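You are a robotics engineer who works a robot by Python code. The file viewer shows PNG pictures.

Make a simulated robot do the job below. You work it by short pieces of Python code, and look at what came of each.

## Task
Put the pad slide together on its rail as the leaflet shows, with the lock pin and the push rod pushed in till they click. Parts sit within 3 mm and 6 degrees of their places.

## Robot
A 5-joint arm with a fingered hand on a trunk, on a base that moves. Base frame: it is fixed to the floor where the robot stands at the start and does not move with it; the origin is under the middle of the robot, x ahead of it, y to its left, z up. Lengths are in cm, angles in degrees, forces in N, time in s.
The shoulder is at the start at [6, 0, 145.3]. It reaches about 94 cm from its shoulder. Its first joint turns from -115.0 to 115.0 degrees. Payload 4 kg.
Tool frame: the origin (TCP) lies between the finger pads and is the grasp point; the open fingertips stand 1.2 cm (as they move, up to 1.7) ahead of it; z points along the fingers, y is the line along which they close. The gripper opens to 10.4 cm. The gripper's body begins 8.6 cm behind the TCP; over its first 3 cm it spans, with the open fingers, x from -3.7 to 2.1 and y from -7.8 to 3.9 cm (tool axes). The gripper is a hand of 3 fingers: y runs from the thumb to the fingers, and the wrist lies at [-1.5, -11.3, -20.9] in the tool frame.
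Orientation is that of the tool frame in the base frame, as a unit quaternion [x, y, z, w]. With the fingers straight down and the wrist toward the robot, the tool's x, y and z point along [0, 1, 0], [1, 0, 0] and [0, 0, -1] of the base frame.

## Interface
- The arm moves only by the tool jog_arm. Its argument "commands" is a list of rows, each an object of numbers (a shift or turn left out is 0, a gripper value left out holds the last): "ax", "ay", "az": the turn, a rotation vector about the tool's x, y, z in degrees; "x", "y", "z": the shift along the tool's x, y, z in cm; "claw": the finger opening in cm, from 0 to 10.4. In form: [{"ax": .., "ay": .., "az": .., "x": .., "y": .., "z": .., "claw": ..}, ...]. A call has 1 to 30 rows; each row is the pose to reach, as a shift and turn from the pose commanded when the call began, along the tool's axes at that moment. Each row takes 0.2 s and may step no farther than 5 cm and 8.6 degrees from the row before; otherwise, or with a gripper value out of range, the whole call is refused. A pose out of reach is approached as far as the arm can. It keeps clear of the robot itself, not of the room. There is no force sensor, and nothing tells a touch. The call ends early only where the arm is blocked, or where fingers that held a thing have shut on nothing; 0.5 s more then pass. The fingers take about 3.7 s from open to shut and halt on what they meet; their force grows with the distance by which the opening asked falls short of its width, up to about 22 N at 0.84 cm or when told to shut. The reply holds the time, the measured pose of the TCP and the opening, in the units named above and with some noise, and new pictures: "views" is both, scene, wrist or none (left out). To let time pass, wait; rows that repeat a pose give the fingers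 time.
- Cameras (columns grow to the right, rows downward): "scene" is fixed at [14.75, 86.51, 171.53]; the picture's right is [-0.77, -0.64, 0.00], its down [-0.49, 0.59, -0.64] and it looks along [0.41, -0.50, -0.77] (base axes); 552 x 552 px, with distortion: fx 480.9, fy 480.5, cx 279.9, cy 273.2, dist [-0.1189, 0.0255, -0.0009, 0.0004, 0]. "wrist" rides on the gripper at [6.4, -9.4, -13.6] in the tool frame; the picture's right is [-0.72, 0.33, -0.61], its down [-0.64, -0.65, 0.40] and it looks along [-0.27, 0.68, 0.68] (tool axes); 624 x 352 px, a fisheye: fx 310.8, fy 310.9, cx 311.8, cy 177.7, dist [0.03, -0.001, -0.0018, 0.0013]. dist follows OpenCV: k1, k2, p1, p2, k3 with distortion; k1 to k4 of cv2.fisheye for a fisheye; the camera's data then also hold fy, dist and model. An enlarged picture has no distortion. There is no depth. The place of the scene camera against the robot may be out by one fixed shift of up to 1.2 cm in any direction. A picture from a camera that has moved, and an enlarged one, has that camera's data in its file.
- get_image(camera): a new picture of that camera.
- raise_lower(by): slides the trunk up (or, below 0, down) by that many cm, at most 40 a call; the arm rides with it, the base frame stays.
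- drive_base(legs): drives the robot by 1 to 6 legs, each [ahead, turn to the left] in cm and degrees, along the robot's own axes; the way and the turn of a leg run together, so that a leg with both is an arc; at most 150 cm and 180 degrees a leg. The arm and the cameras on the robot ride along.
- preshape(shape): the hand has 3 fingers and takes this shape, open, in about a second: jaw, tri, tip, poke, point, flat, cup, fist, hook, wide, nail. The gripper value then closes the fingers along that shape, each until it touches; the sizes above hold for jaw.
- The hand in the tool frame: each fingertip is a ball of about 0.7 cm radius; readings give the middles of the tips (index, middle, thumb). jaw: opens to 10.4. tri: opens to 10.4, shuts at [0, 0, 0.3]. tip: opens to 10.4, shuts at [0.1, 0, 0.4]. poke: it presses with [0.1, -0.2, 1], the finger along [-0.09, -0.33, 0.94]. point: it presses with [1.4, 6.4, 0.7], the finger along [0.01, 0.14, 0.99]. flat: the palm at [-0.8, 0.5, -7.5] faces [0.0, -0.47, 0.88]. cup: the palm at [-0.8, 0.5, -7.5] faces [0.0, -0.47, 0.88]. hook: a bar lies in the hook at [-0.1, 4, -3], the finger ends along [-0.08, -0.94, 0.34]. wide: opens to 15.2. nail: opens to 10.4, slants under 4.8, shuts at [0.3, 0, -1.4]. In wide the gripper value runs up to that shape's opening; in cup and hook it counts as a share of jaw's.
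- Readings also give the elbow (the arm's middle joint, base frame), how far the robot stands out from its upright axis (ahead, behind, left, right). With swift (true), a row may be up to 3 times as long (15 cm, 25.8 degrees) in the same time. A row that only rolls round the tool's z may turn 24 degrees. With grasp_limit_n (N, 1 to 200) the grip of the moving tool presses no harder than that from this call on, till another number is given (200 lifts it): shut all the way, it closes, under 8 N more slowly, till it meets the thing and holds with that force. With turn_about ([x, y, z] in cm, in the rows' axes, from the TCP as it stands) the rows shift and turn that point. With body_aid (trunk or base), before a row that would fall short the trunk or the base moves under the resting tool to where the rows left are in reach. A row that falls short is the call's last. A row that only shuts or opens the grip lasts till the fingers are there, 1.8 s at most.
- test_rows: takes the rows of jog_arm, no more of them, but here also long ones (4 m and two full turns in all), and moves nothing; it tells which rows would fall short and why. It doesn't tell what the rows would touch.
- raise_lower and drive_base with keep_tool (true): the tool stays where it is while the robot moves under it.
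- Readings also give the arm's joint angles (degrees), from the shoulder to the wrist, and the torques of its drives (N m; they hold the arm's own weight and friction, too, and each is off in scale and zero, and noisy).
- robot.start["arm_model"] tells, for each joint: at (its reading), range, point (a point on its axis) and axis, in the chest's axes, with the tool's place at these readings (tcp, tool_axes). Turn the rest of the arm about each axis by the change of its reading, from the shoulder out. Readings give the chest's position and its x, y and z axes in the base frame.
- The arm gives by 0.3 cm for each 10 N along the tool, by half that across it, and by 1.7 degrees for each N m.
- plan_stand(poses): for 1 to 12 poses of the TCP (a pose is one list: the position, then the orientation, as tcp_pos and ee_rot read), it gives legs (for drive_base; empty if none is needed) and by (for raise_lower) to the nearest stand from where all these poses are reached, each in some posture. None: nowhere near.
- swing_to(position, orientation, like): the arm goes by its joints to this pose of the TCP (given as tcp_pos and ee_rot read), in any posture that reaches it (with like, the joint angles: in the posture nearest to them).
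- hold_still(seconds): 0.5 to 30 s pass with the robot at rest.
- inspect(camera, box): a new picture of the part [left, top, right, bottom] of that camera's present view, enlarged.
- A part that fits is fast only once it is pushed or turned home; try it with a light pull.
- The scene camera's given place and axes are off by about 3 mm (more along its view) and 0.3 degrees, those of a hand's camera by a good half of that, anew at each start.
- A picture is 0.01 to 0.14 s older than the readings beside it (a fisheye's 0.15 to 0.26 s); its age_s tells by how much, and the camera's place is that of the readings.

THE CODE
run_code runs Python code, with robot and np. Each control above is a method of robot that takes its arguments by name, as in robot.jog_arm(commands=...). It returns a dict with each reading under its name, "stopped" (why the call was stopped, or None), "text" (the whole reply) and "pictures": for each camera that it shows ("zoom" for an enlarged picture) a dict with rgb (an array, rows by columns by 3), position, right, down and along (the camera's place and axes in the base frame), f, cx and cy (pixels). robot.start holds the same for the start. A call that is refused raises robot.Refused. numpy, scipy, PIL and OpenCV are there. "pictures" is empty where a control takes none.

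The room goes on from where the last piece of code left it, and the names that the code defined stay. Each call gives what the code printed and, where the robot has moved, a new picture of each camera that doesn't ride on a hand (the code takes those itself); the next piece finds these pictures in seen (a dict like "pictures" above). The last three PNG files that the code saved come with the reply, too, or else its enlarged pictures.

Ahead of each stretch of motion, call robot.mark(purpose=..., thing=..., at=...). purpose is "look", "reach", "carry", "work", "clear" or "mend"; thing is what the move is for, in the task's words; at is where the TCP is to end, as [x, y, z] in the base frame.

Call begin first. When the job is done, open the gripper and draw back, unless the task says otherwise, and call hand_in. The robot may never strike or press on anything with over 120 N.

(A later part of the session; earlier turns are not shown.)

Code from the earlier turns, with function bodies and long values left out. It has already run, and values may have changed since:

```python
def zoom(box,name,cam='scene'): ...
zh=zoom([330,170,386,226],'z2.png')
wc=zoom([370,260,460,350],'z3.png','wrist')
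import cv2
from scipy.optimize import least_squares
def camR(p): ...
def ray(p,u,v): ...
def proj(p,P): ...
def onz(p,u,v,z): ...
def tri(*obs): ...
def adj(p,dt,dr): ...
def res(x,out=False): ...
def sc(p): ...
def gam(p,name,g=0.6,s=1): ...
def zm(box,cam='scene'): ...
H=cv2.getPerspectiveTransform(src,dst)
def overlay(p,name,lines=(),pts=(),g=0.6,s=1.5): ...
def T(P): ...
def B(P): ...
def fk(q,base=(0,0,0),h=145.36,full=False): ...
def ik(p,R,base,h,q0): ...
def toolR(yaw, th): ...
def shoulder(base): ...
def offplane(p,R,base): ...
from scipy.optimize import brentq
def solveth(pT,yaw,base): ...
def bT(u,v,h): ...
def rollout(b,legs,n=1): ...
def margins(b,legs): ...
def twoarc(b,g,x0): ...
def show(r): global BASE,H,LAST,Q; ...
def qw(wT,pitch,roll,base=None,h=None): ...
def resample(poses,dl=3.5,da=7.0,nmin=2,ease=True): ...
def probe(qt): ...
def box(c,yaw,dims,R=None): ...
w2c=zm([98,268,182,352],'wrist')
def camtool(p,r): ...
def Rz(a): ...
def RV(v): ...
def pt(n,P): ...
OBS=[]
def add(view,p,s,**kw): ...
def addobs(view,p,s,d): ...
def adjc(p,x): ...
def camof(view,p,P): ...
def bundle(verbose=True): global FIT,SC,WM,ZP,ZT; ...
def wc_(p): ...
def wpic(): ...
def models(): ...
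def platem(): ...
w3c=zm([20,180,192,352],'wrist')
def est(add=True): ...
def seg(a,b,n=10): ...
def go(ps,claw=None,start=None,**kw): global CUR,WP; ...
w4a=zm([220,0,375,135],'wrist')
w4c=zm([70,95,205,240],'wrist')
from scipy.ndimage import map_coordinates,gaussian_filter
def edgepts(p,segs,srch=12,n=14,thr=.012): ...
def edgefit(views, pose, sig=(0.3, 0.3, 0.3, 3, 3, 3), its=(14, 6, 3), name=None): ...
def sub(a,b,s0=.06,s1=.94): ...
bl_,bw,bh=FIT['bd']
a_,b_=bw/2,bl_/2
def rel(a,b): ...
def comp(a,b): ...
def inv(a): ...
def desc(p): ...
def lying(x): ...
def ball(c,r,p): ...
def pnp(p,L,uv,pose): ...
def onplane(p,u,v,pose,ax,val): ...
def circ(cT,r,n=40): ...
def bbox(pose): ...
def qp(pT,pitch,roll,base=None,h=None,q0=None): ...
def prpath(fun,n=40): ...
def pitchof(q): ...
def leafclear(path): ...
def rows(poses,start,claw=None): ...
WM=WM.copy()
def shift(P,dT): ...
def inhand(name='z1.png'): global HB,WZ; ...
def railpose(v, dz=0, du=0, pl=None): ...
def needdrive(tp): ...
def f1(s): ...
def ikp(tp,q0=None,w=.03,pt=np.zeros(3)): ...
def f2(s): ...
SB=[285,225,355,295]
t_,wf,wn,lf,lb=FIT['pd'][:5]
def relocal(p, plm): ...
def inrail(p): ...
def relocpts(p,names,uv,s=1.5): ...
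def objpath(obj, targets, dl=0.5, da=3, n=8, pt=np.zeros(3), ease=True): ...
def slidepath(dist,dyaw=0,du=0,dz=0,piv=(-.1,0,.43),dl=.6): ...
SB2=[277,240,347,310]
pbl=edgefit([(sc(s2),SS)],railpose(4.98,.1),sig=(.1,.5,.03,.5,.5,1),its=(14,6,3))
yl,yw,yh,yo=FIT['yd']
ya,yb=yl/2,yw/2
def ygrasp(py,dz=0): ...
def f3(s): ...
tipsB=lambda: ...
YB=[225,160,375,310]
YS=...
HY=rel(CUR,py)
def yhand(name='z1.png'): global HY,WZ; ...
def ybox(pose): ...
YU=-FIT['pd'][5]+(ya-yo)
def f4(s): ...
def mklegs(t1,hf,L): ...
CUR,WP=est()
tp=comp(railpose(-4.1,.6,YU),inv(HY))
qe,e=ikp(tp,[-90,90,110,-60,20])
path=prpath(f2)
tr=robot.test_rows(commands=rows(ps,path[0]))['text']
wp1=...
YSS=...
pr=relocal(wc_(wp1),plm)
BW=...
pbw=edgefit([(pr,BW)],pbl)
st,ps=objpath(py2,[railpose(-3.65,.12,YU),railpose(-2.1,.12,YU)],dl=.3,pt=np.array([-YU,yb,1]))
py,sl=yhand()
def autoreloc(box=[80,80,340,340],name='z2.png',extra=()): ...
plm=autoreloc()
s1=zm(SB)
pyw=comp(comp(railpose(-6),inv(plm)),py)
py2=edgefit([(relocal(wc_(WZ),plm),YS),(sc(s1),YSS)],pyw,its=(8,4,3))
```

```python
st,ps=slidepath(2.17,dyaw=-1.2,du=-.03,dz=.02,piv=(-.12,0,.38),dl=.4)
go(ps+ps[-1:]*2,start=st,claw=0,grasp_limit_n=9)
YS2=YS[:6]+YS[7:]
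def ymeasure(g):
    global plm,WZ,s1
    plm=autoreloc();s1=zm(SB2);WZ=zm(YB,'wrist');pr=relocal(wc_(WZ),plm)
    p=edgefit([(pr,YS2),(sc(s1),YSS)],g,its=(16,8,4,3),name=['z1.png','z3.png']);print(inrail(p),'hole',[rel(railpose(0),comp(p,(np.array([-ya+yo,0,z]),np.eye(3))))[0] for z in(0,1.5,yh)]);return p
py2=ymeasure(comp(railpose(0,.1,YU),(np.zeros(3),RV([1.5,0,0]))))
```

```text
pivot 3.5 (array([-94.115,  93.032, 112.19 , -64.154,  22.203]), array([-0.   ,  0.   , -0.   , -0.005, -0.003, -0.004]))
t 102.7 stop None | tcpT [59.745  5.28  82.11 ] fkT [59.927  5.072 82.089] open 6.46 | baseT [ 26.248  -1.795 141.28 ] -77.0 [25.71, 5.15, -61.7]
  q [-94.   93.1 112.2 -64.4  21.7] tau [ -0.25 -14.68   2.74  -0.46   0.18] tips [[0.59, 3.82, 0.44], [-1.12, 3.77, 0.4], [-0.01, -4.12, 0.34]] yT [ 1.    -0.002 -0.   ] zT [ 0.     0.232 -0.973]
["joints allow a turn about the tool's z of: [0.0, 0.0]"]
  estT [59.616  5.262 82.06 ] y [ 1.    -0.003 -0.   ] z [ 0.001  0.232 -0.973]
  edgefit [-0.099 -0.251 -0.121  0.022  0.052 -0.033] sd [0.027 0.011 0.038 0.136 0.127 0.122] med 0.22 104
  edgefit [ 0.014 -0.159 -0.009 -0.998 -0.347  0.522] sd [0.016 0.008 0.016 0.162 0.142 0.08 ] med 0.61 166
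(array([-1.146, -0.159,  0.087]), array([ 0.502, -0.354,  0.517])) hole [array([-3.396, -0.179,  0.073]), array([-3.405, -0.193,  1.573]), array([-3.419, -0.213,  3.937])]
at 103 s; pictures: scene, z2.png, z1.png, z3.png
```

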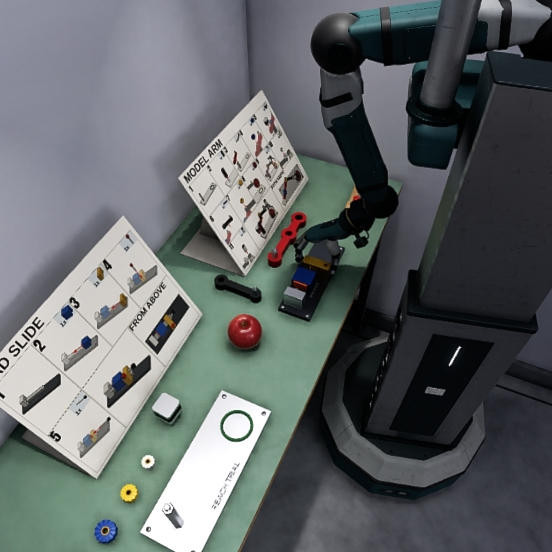

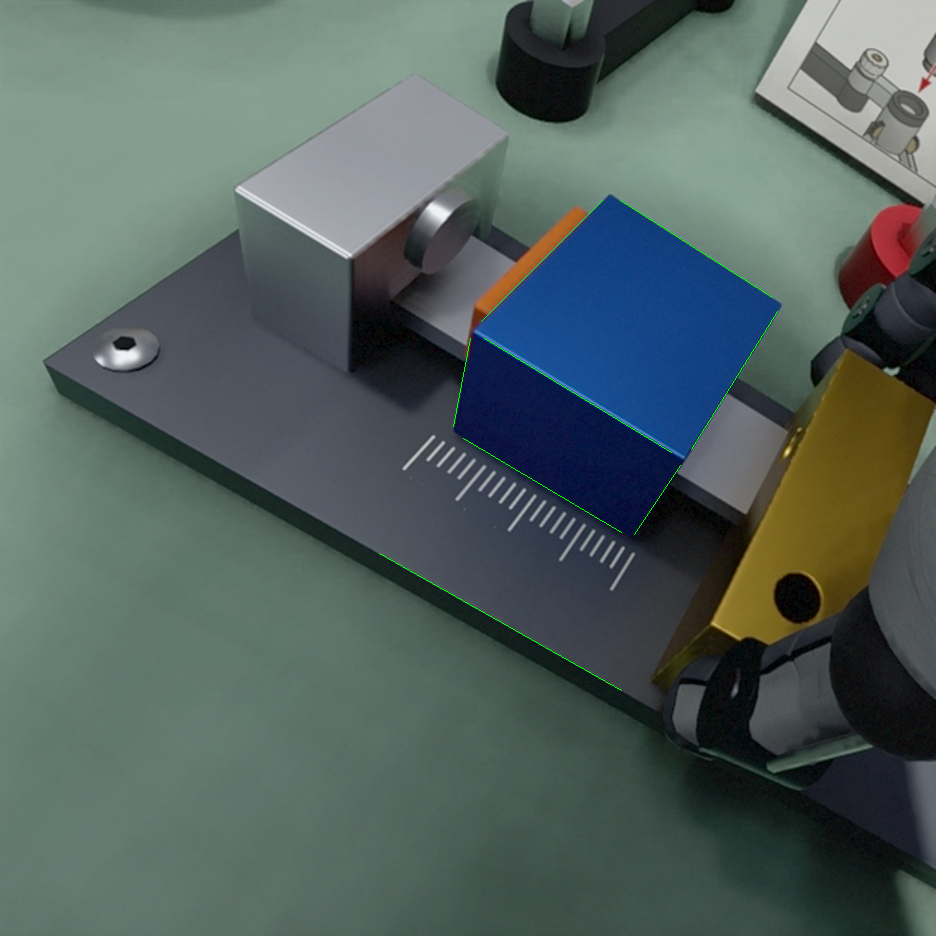

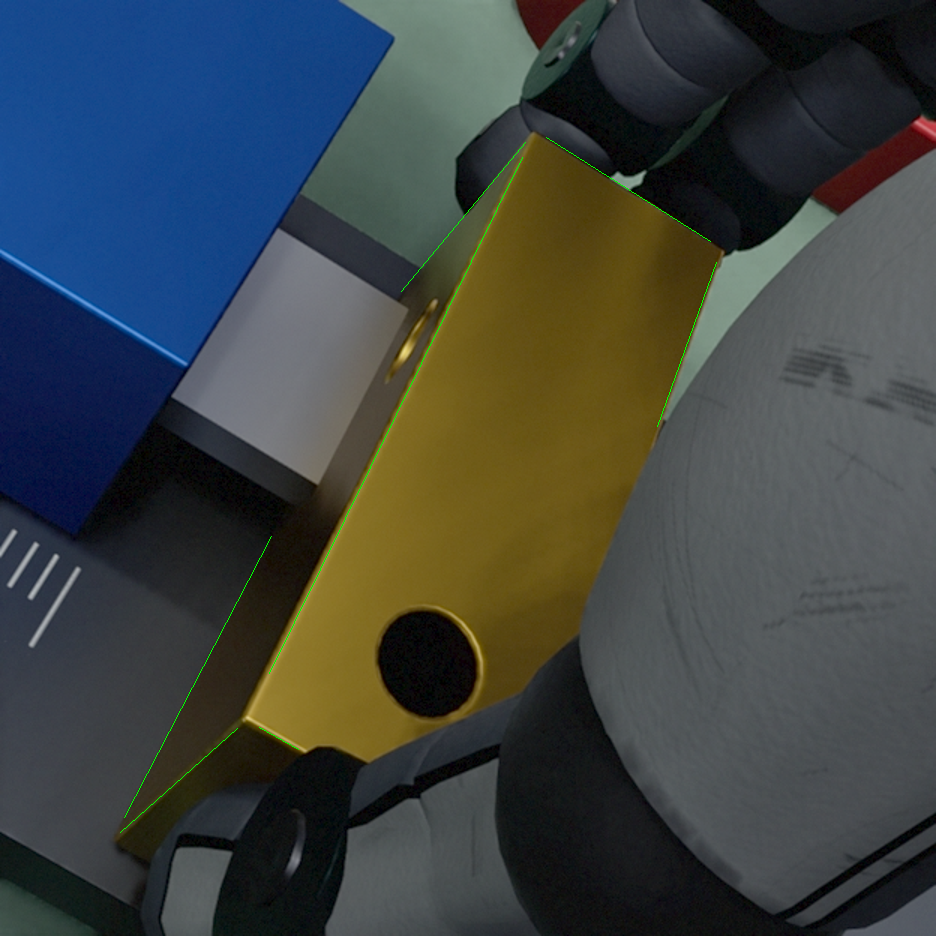

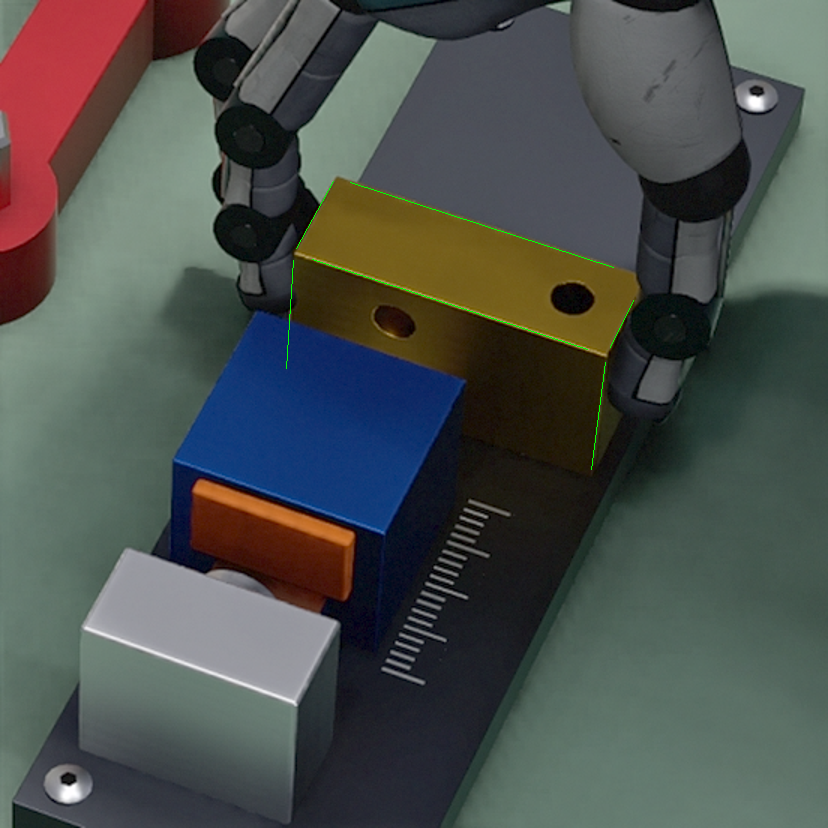

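```python
pr=relocal(wc_(WZ),plm);print('tick',onplane(pr,32/1.5,646/1.5,railpose(0),2,0),FIT['scl'])
st,ps=slidepath(.19,piv=(-.12,0,.38),dl=.1)
go(ps+ps[-1:]*2,start=st)
py2=ymeasure(shift(py2,[0,.19,0]))
```

```text
tick [-3.388  2.549  0.   ] [3.409 7.396 2.572]
  pivot 0.2 (array([-94.269,  93.124, 112.118, -64.413,  22.052]), array([-0.   ,  0.   , -0.   , -0.005, -0.003, -0.004]))
t 103.6 stop None | tcpT [59.96   5.388 81.98 ] fkT [59.948  5.304 82.1  ] open 6.48 | baseT [ 26.238  -1.792 141.28 ] -76.99 [25.71, 5.16, -61.7]
  q [-94.3  93.  112.1 -64.1  22.2] tau [ -0.06 -15.33   2.13  -0.71   0.09] tips [[0.59, 3.82, 0.44], [-1.12, 3.77, 0.4], [-0.01, -4.12, 0.34]] yT [ 1.    -0.005 -0.003] zT [-0.002  0.238 -0.971]
["joints allow a turn about the tool's z of: [0.0, 0.0]"]
  estT [59.62   5.597 82.165] y [ 1.    -0.004 -0.003] z [-0.002  0.239 -0.971]
  edgefit [-0.027  0.113  0.101  0.025  0.045 -0.016] sd [0.027 0.011 0.038 0.137 0.127 0.123] med 0.24 104
  edgefit [ 0.01   0.052 -0.007  0.083  0.055  0.024] sd [0.015 0.007 0.016 0.167 0.139 0.084] med 0.58 168
(array([-1.137,  0.083,  0.08 ]), array([ 0.584, -0.298,  0.542])) hole [array([-3.387,  0.062,  0.068]), array([-3.395,  0.047,  1.568]), array([-3.407,  0.022,  3.932])]
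at 104 s; pictures: scene, z2.png, z1.png, z3.png
```

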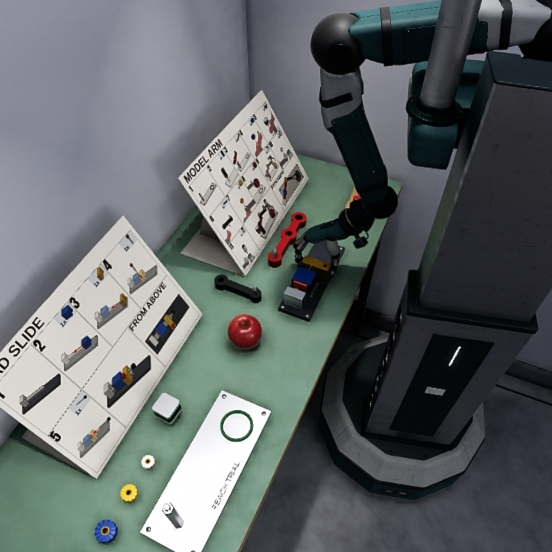

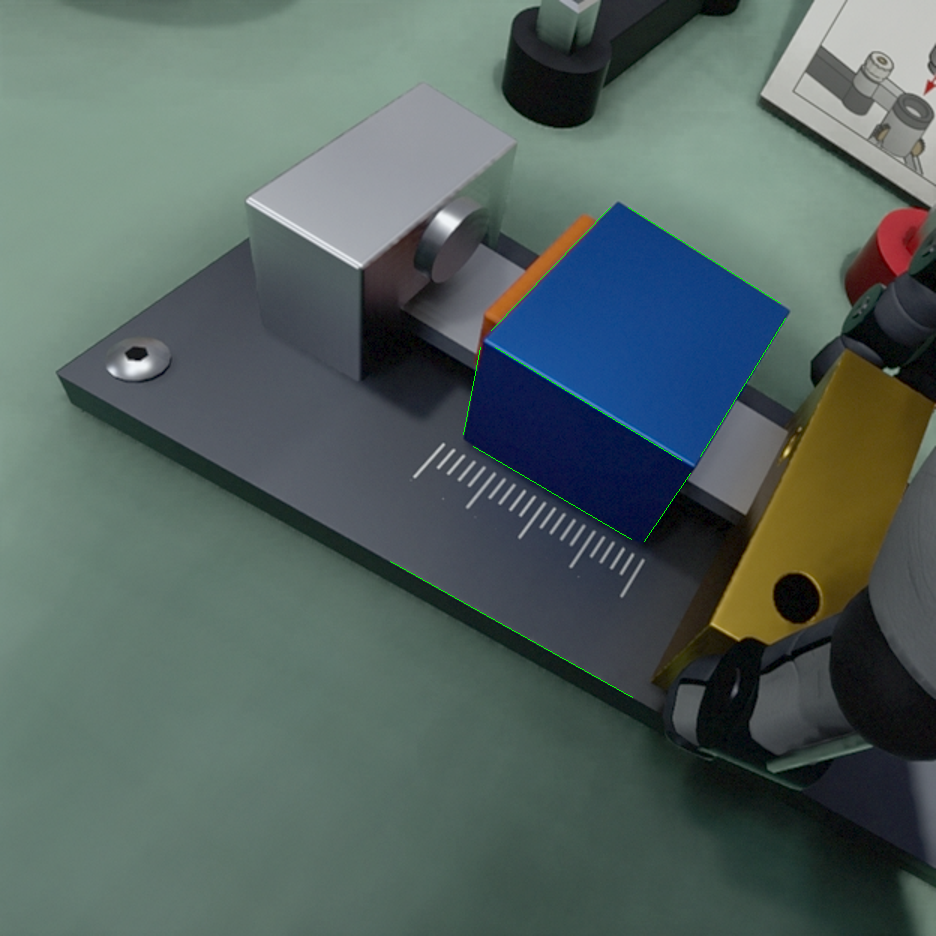

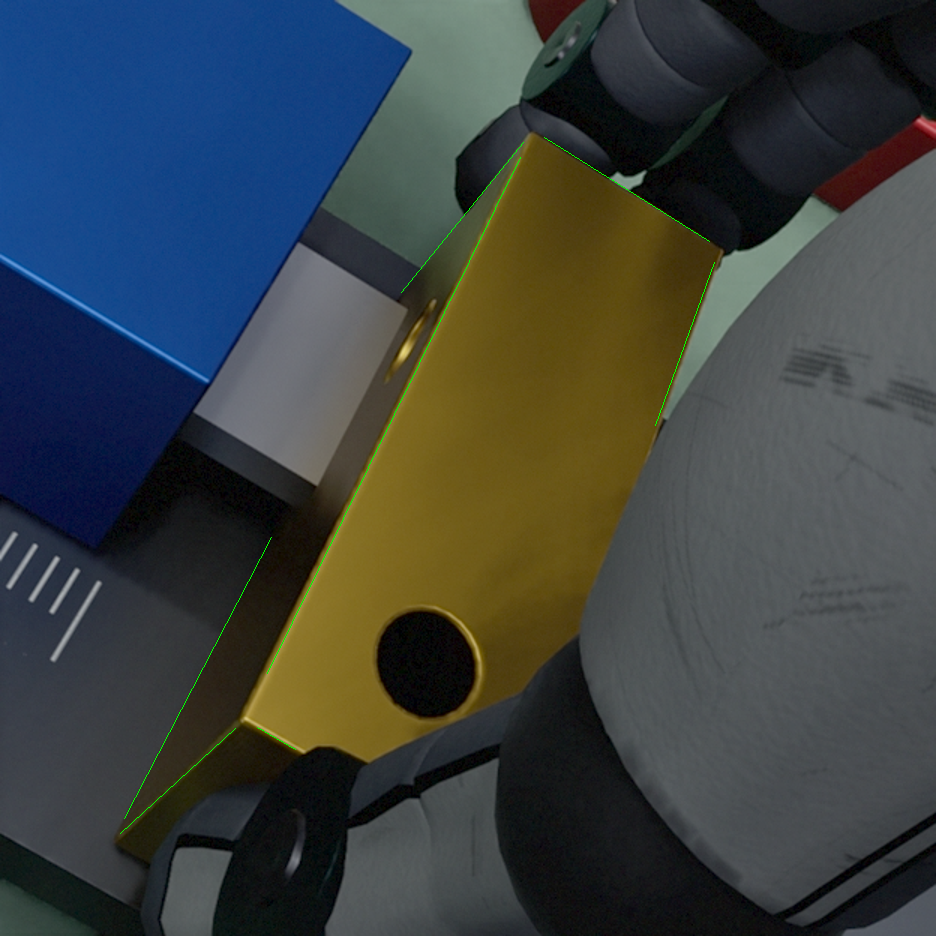

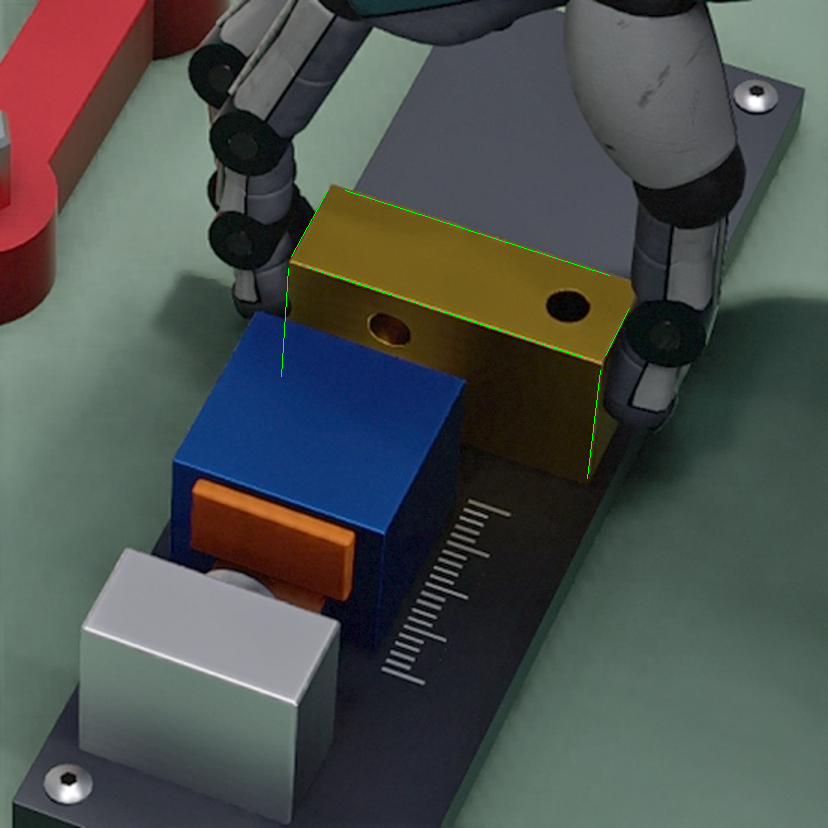

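```python
from scipy.spatial import ConvexHull
def rev(c,d,prof,n=48):
    d=np.array(d,float)/np.linalg.norm(d);e1=np.cross(d,[.3,.9,.1] if abs(d[2])>.7 else [0,0,1.]);e1/=np.linalg.norm(e1);e2=np.cross(d,e1);t=np.linspace(0,2*np.pi,n)
    return [c+d*h+r*(np.outer(np.cos(t),e1)+np.outer(np.sin(t),e2)) for h,r in prof]
def hulldist(p,rings,uv):
    h=ConvexHull(proj(p,np.concatenate(rings)));return (uv@h.equations[:,:2].T+h.equations[:,2]).max(1)
def redcont(p,near):
    a=gaussian_filter(p['rgb'].astype(float),(.7,.7,0));m=((a[...,0]>1.9*a[...,1]+4)&(a[...,0]>1.7*a[...,2]+4)).astype(np.uint8)
    cs,_=cv2.findContours(m,cv2.RETR_EXTERNAL,cv2.CHAIN_APPROX_NONE);q=proj(p,near)[0];cs=[c[:,0].astype(float) for c in cs if len(c)>60]
    return min(cs,key=lambda c:np.linalg.norm(c.mean(0)-q))
def headprof(r,h,f=.22):return [(0,r)]+[(h-f+f*np.sin(t),r-f+f*np.cos(t)) for t in np.linspace(0,np.pi/2,5)]
PIN0=B([57.69,-20.05,83.5])
addobs('v4',w4a,2,{'p_nb':(127,691),'p_fb':(699,1047),'p_nf':(811,201),'p_ff':(1151,423),'p_nb0':(108,770),'p_fb0':(665,1112),'p_hole':(614,459),'p_rn':(740,477),'p_rf':(879,568)})
addobs('v4',w4c,1.5,{'w_++t':(867,427),'w_+-t':(649,694),'w_--t':(128,457)})
def wview(pics_obs):
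    f=lambda x:np.r_[np.concatenate([(proj(adjc(p,x),B([pt(n,FIT) for n in ns]))-uv).ravel() for _,p,ns,uv in pics_obs]),(x-WM)/.3]
    s=least_squares(f,WM);return s.x
x4=wview([o for o in OBS if o[0]=='v4'])
VP=[sc(zh),camof('v0',wc,FIT),camof('v2',w2c,FIT),camof('v3',w3c,FIT),adjc(w4c,x4)];CS=[redcont(p,PIN0)[::4] for p in VP]
s=least_squares(lambda x:np.concatenate([hulldist(p,rev(B(x[:3]),B([x[3],x[4],1]),headprof(x[5],x[6])),c)+.5 for p,c in zip(VP,CS)]),[57.69,-20.05,82.9,0,0,.88,1.4],loss='soft_l1');print(s.x,np.median(np.abs(s.fun)));PINX=s.x
overlay(VP[4],'z1.png',rev(B(PINX[:3]),B([PINX[3],PINX[4],1]),headprof(*PINX[5:])+[(-1.6,.39)]))
tipr=T(tri((VP[1],306,438),(VP[2],334,358),(VP[3],616/1.5,395/1.5))[0]);print('rod tip',tipr)
kb=T(onz(VP[3],217/1.5,880/1.5,tipr[2]));print('knob front',kb,np.linalg.norm(kb-tipr),np.degrees(np.arctan2(*(tipr-kb)[[1,0]])))
dR=B(tipr-kb)/np.linalg.norm(tipr-kb);LR=np.linalg.norm(tipr-kb)
rodprof=lambda:[(-1.65,1.08),(0,1.08),(0,.39),(LR-.3,.39),(LR,.2)]
overlay(VP[0],'z2.png',rev(B(kb),dR,rodprof()),s=2);overlay(VP[3],'z3.png',rev(B(kb),dR,rodprof()),g=.5)
```

```text
[ 57.687 -20.07   83.344  -0.024   0.022   0.876   1.44 ] 0.6339407465538471
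rod tip [ 58.045 -24.387  80.574]
knob front [ 58.886 -31.989  80.574] 7.648859029781406 96.30990569821759
at 104 s; pictures: z1.png, z2.png, z3.png
```

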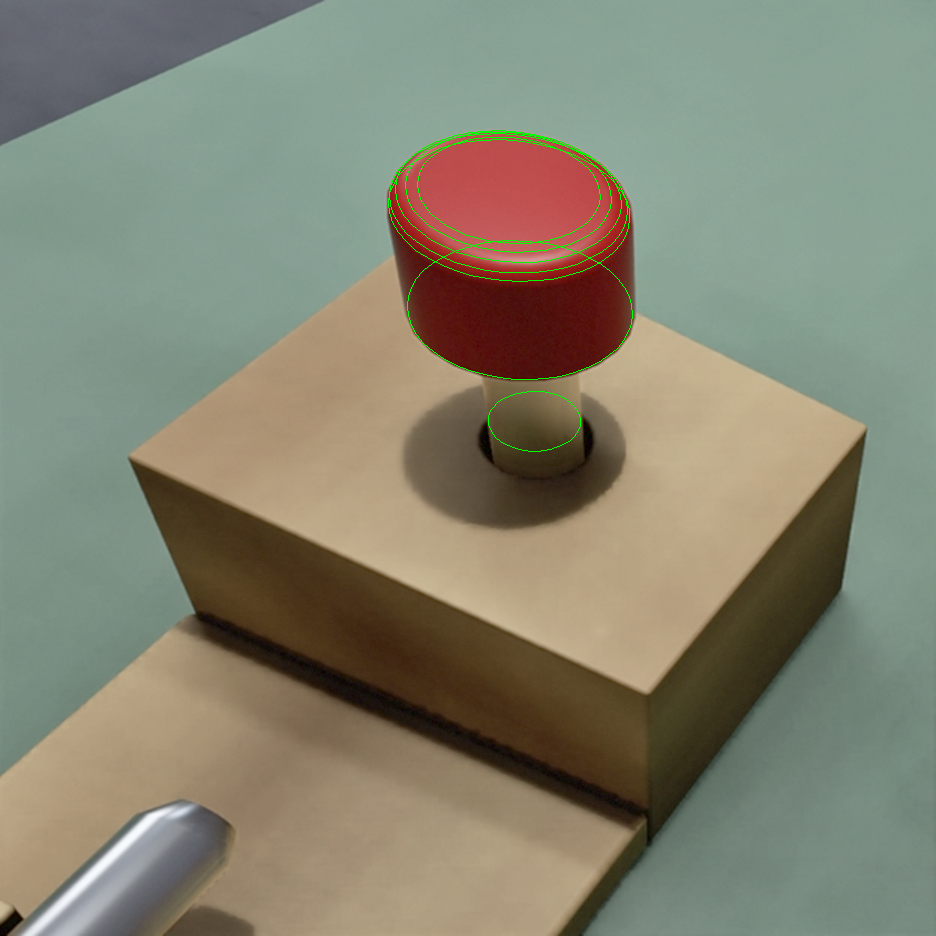

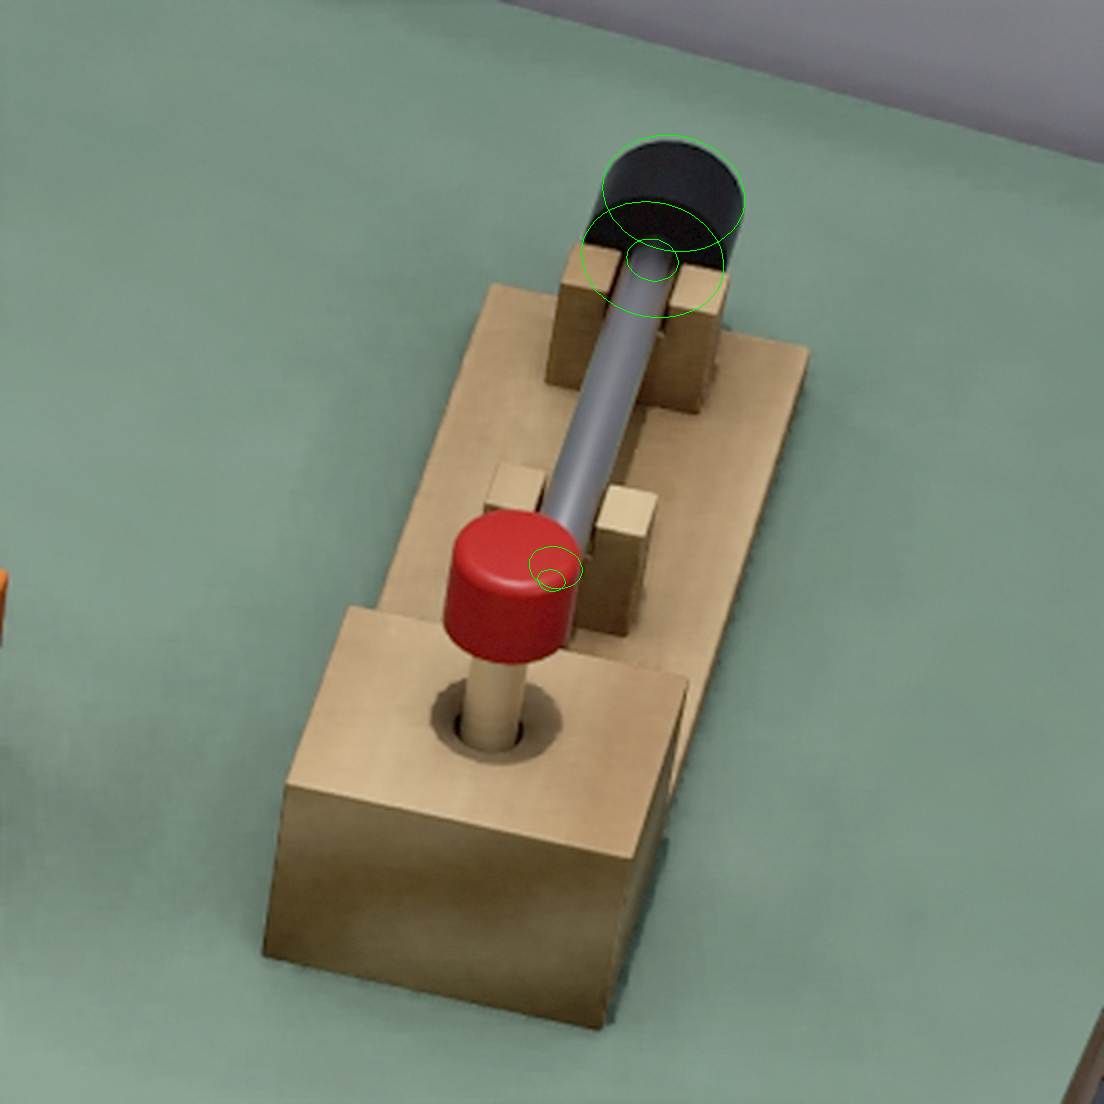

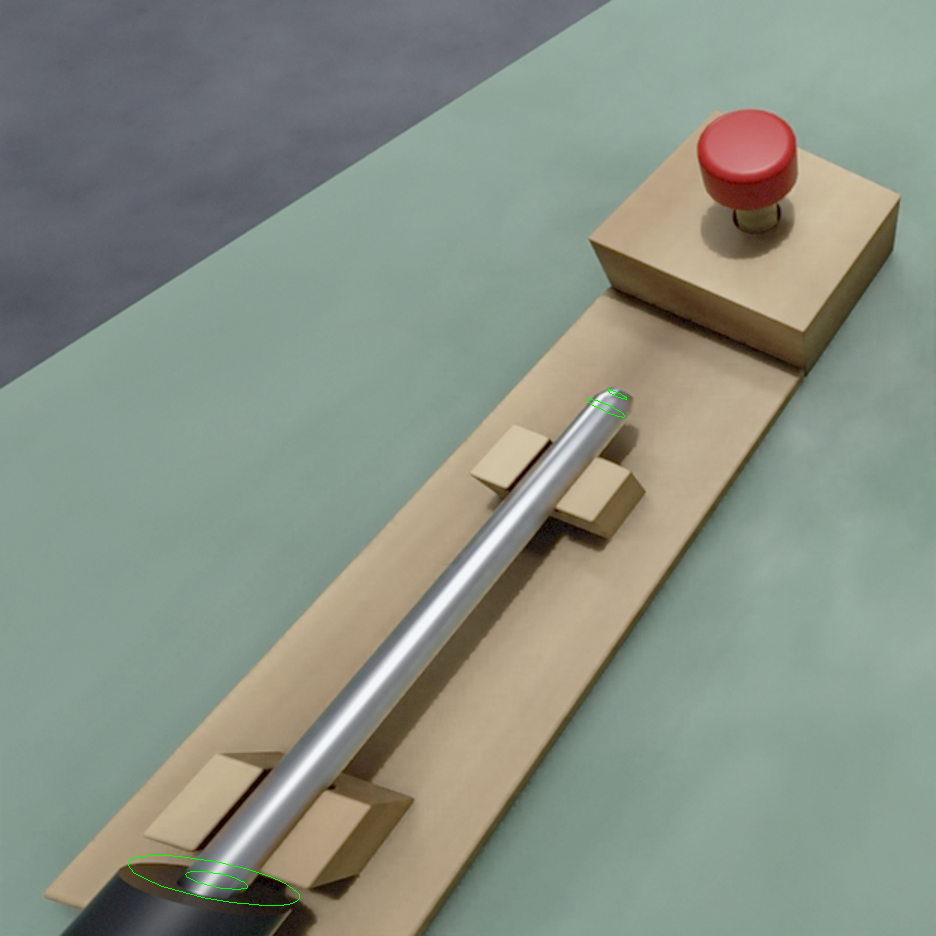

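```python
def downpose(cT,off=(-.25,-.05,.38)):
    # tool z straight down, with tool point off at cT
    mk=lambda yaw:(B(cT)-toolR(yaw,0)@np.array(off),toolR(yaw,0))
    d=np.array(cT)-T(shoulder(BASE));a=np.degrees(np.arctan2(d[1],d[0]))
    return mk(brentq(lambda y:offplane(*mk(y),BASE),a-15,a+15))
robot.mark(purpose='clear',thing='yellow end block',at=[float(a) for a in CUR[0]+[0,0,4]])
go([CUR],claw=8.2)
gp=downpose(PINX[:3]+[0,0,.85]);g1=shift(gp,[0,0,2.8]);qe,e=ikp(g1);print(qe,e)
a0=T(fk(Q,BASE,H)[0]);a1=T(g1[0]);Qs=Q.copy()
def bez(P,s):
    P=np.array(P,float)
    while len(P)>1:P=P[:-1]*(1-s)+P[1:]*s
    return P[0]
def f5(s):
    if s<.15:return a0+[0,0,3*s/.15],pitchof(Qs),Qs[4]
    k=(s-.15)/.85;p=bez([a0+[0,0,3],a0+[0,0,8],a1+[0,2,3.5],a1],k);k=(p[1]-a0[1])/(a1[1]-a0[1]);return p,pitchof(Qs)+(pitchof(qe)-pitchof(Qs))*k,Qs[4]+(qe[4]-Qs[4])*k
path=prpath(f5);ps=resample(path,2.4,6);cl=[8.2 if p[0][2]<85.3 else 3.8 for p in ps];print(len(ps),cl)
tr=robot.test_rows(commands=rows(ps+[gp,shift(gp,[0,0,6])],path[0]))['text'];print(tr)
if tr.startswith('every'):
    robot.mark(purpose='reach',thing='lock pin',at=[float(a) for a in gp[0]])
    go(ps+ps[-1:],cl+[3.8],start=path[0],grasp_limit_n=200)
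    wq=zm([215,165,375,325],'wrist');overlay(wc_(wq),'z1.png',rev(B(PINX[:3]),[0,0,1],headprof(*PINX[5:]))+[ball(c,.7,wc_(wq)) for c in tipsB()])
    s1=zm(SB2);YSS2=YSS[:3]+YSS[4:]+[sub([-ya,-yb,yh],[-ya,-yb,0])];pyr=edgefit([(sc(s1),YSS2)],py2,sig=(.1,.3,.02,.5,.5,2),its=(8,4,3),name=['z2.png']);print(inrail(pyr))
    s4=zm([325,160,395,230]);gam(s4,'z3.png',.7,1.5)
```

```text
t 104.8 stop None | tcpT [59.951  5.431 81.96 ] fkT [59.832  5.345 82.042] open 8.39 | baseT [ 26.241  -1.782 141.28 ] -76.99 [25.7, 5.16, -61.7]
  q [-94.4  93.1 112.1 -64.1  22.3] tau [  0.37 -16.06   1.89  -0.71   0.14] tips [[0.59, 4.82, 0.42], [-1.07, 4.79, 0.35], [0.02, -4.94, 0.34]] yT [ 1.    -0.005 -0.003] zT [-0.002  0.238 -0.971]
["joints allow a turn about the tool's z of: [0.0, 0.0]"]
  estT [59.624  5.629 82.145] y [ 1.    -0.004 -0.003] z [-0.002  0.239 -0.971]
[-52.329  83.292 123.907 -64.186  -0.   ] [-0.    -0.    -0.     0.006 -0.001  0.004]
  qmin [-94.4    81.447 112.1   -68.798  -0.   ] qmax [-52.329  93.1   129.095 -64.1    22.3  ]
15 [8.2, 8.2, 3.8, 3.8, 3.8, 3.8, 3.8, 3.8, 3.8, 3.8, 3.8, 3.8, 3.8, 3.8, 3.8]
would fall short: row 10, 11, 12, 13, 14, 15, 16, 17 (row 10: the arm would meet the robot's body; short by 1.1 cm and 1.0 degrees; another posture of the arm reaches the last pose; with body_aid the robot looks for a place from which the rows are in reach)
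fingertips at the last pose, as now bent (base frame): [[65.8, -4.0, 90.1], [65.5, -5.7, 90.1], [56.1, -3.0, 90.2]]
at 105 s; pictures: scene
```

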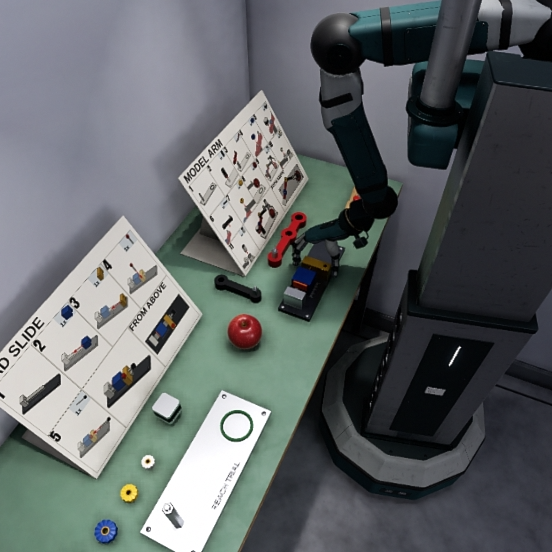

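```python
st=fk(Q,BASE,H)
for z in(83.5,84.5,85.5):
    pp=[downpose([57.5,v,z-.38]) for v in np.linspace(5.2,-20,12)]
    print(z,robot.test_rows(commands=rows(pp,st))['text'].split('\n')[0])
```

```text
83.5 every row is in reach
84.5 every row is in reach
85.5 every row is in reach
at 105 s; pictures: scene
```

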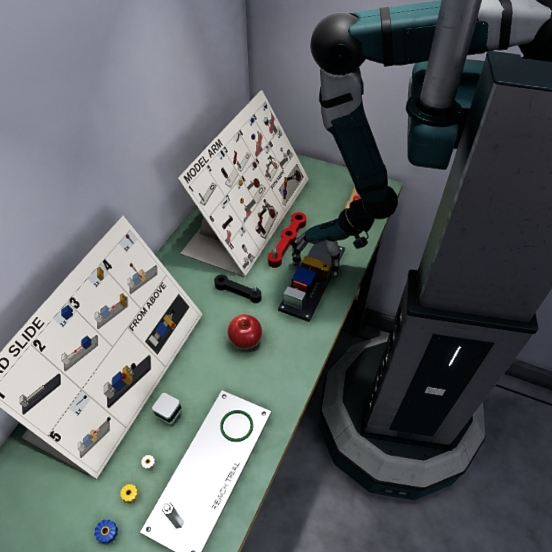

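```python
r=robot.raise_lower(by=5.8);show(r);CUR,WP=est()
qe,e=ikp(g1);a0=T(fk(Q,BASE,H)[0]);a1=T(g1[0]);Qs=Q.copy()
lin=lambda s:(a0+(a1-a0)*s,pitchof(Qs)+(pitchof(qe)-pitchof(Qs))*s,Qs[4]+(qe[4]-Qs[4])*s)
path=prpath(lin);ps=resample(path,2.5,6.5);print(len(ps))
tr=robot.test_rows(commands=rows(ps+[gp,shift(gp,[0,0,6])],path[0]))['text'];print(tr)
if tr.startswith('every'):
    robot.mark(purpose='reach',thing='lock pin',at=[float(a) for a in gp[0]])
    go(ps+ps[-1:],3.6,start=path[0],grasp_limit_n=200)
    wq=zm([215,165,375,325],'wrist');overlay(wc_(wq),'z1.png',rev(B(PINX[:3]),[0,0,1],headprof(*PINX[5:]))+[ball(c,.7,wc_(wq)) for c in tipsB()])
    s1=zm(SB2);YSS2=YSS[:3]+YSS[4:]+[sub([-ya,-yb,yh],[-ya,-yb,0])];pyr=edgefit([(sc(s1),YSS2)],py2,sig=(.1,.3,.02,.5,.5,2),its=(8,4,3),name=['z2.png']);print(inrail(pyr))
    s4=zm([325,160,395,230]);gam(s4,'z3.png',.7,1.5)
```

```text
t 106.1 stop None | tcpT [59.736  5.479 87.79 ] fkT [59.802  5.471 87.803] open 8.34 | baseT [ 26.168  -1.669 146.96 ] -76.99 [25.71, 5.16, -61.7]
  q [-94.4  93.  112.2 -64.2  22.3] tau [ -0.02 -15.99   2.8   -0.73   0.07] tips [[0.59, 4.82, 0.42], [-1.07, 4.79, 0.35], [0.02, -4.94, 0.34]] yT [ 1.    -0.005 -0.003] zT [-0.002  0.238 -0.971]
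  qmin [-94.4    92.53  112.2   -67.697  -0.098] qmax [-52.212  94.231 115.54  -63.303  22.3  ]
12
every row is in reach
fingertips at the last pose, as now bent (base frame): [[65.9, -4.1, 90.2], [65.6, -5.8, 90.2], [56.2, -3.1, 90.3]]
t 108.9 stop None | tcpT [ 57.902 -19.846  87.28 ] fkT [ 57.946 -19.928  87.306] open 3.68 | baseT [ 26.139  -1.661 146.96 ] -76.99 [25.7, 5.16, -61.7]
  q [-52.2  92.5 113.5 -62.9  -0.1] tau [  0.22 -14.63   2.22  -0.71   0.03] tips [[0.59, 2.54, 0.43], [-1.14, 2.52, 0.35], [-0.01, -2.58, 0.24]] yT [ 0.909 -0.418 -0.003] zT [-0.003  0.001 -1.   ]
["joints allow a turn about the tool's z of: [0.0, 0.0]"]
  estT [ 57.79  -19.794  87.33 ] y [ 0.909 -0.418 -0.002] z [-0.003 -0.001 -1.   ]
  edgefit [-0.023 -0.04   0.    -0.58   0.258 -0.845] sd [0.017 0.035 0.02  0.41  0.25  0.323] med 0.27 82
(array([-1.16 ,  0.043,  0.08 ]), array([ 0.006, -0.039, -0.303]))
at 109 s; pictures: scene, z1.png, z2.png, z3.png
```

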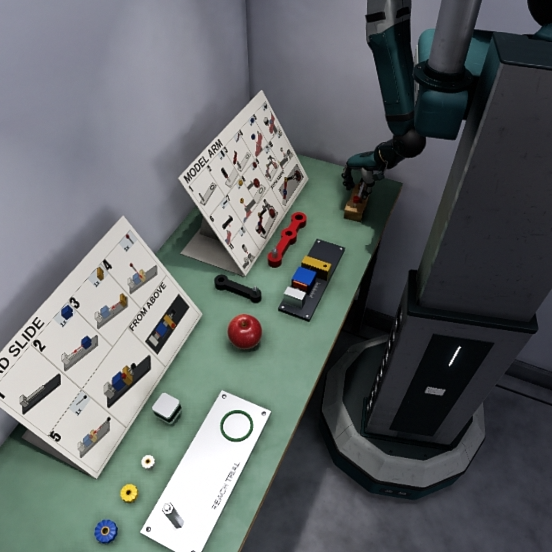

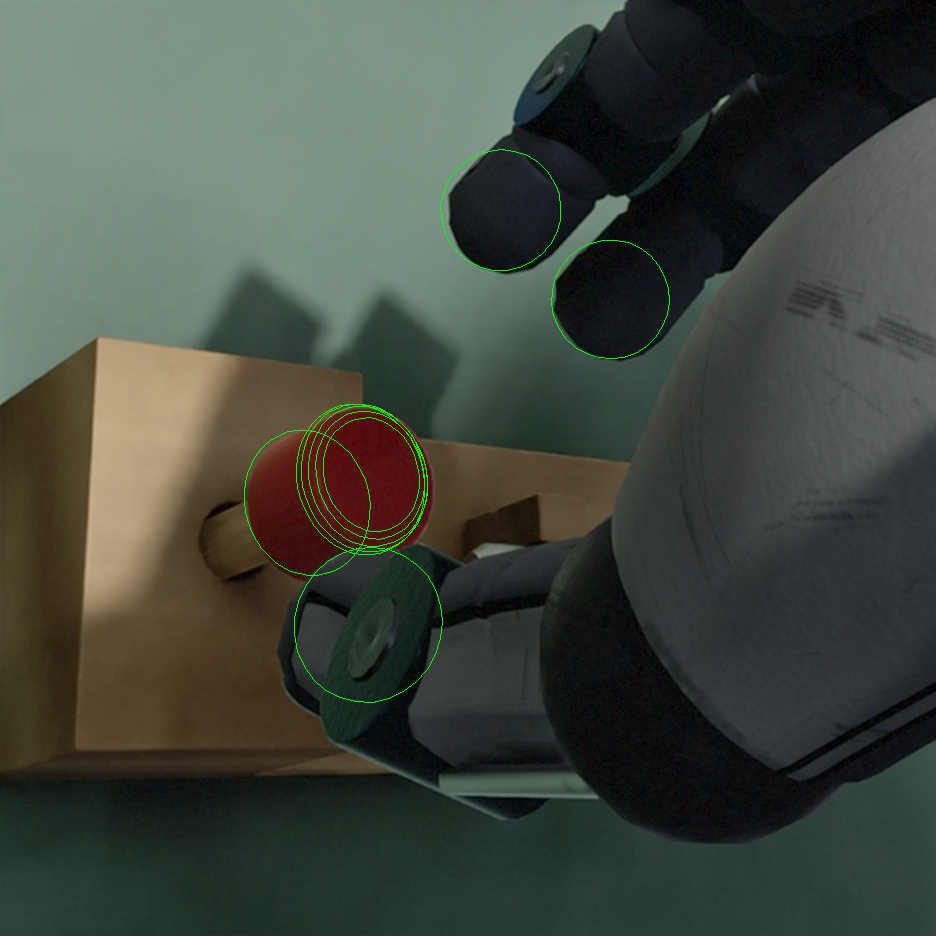

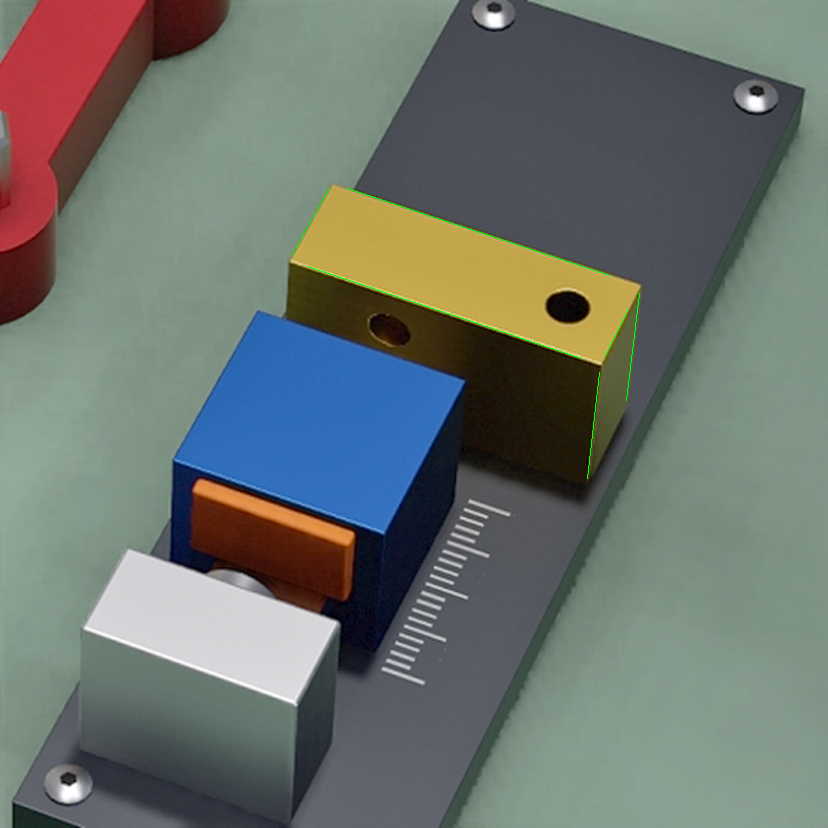

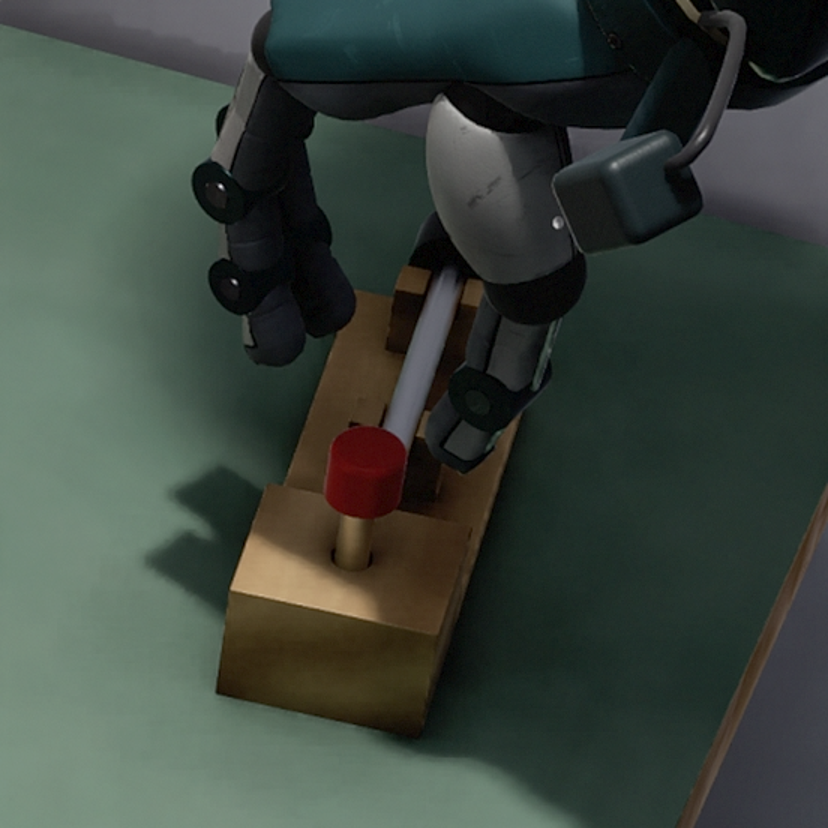

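```python
def relshift(p,names,uv,s=1.5):
    uv=(np.array(uv,float)+.5)/s-.5;X=B([pt(n,FIT) for n in names])
    r=least_squares(lambda x:np.r_[(proj(p,X+x)-uv).ravel(),x/.3],np.zeros(3));print('  shift',T(r.x),np.abs(r.fun[:-3]).max().round(1));return r.x
dx=relshift(wc_(wq),['w_++t','w_+-t','w_-+t'],[(99,337),(362,373),(76,750)])
gp=downpose(PINX[:3]+T(dx)+[-.02,.02,.8],off=(-.25,.08,.38));print(T(gp[0]-CUR[0]))
ps=resample(seg(CUR,gp),1.0);go(ps+ps[-1:])
PBX=[235,160,365,290];wq=zm(PBX,'wrist');gam(wq,'z1.png',.55,1.2)
def headfit(views,c0,d0):
    CS=[redcont(p,c0+d0*.7)[::3] for p in views]
    s=least_squares(lambda x:np.r_[np.concatenate([hulldist(p,rev(c0+x,d0,headprof(.88,1.43)),c)+.5 for p,c in zip(views,CS)]),x/.3],np.zeros(3),loss='cauchy');return c0+s.x
hc=headfit([wc_(wq)],B(PINX[:3])+dx,np.array([0,0,1.]));o=CUR[1].T@(hc+[0,0,.8]-CUR[0]);print('head in tool',o)
if np.linalg.norm(o-[-.25,.08,.38])<.22:
    go([CUR]*7,claw=0)
    wq=zm(PBX,'wrist');gam(wq,'z2.png',.55,1.2);gam(zm([335,175,380,220]),'z3.png',.6,1.3)
```

```text
shift [-0.129  0.039  0.248] 1.2
[-0.221  0.043 -2.558]
t 109.9 stop None | tcpT [ 57.722 -19.9    84.74 ] fkT [ 57.613 -19.865  84.765] open 3.68 | baseT [ 26.134  -1.681 146.96 ] -76.99 [25.71, 5.16, -61.7]
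  q [-52.1  96.7 109.  -62.5  -0.2] tau [ -0.04 -15.59   2.48  -0.84   0.07] tips [[0.59, 2.54, 0.43], [-1.14, 2.52, 0.35], [-0.01, -2.58, 0.24]] yT [ 0.908 -0.419 -0.003] zT [-0.003  0.001 -1.   ]
["joints allow a turn about the tool's z of: [0.0, 0.0]"]
  estT [ 57.388 -19.742  84.774] y [ 0.907 -0.421 -0.005] z [-0.005  0.001 -1.   ]
head in tool [-0.098  0.042  0.631]
at 110 s; pictures: scene, z1.png
```

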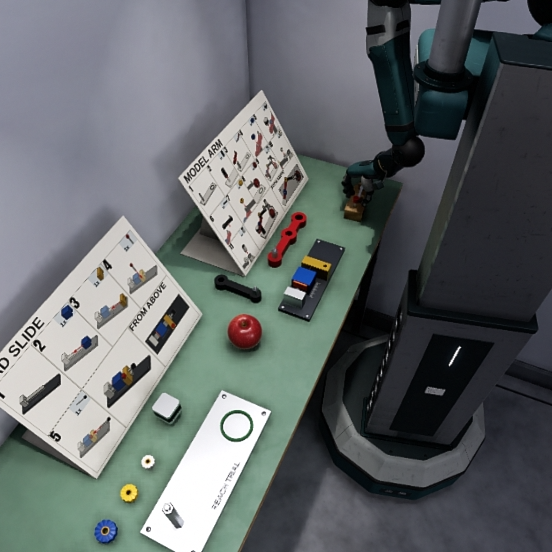

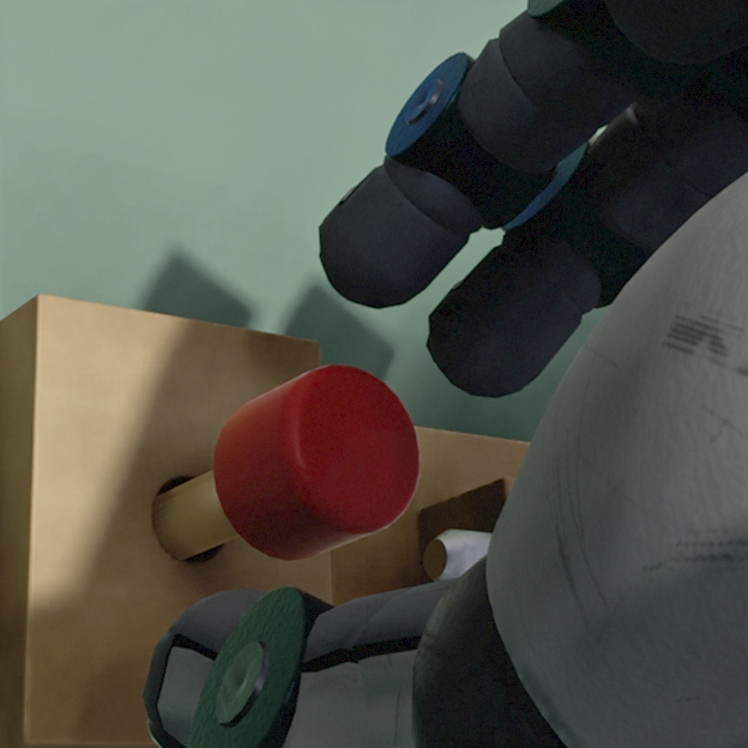

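```python
s4=zm([335,175,380,220]);off=B(PINX[:3])-hc
overlay(sc(s4),'z1.png',[ball(c+off,.68,sc(s4)) for c in tipsB()]+rev(B(PINX[:3]),B([-.024,.022,1]),[(0,.88),(1.43,.66)]),g=.45,s=2)
print(T(off),T(relshift(wc_(wq),['w_++t','w_+-t','w_-+t'],[(39,294),(320,343),(25,741)],s=1.2)))
overlay(wc_(wq),'z2.png',rev(hc,[0,0,1],headprof(.88,1.43))+[ball(c,.68,wc_(wq)) for c in tipsB()])
```

```text
shift [-0.257  0.138 -0.098] 2.3
[ 0.306 -0.222  0.001] [-0.257  0.138 -0.098]
at 110 s; pictures: z1.png, z2.png
```

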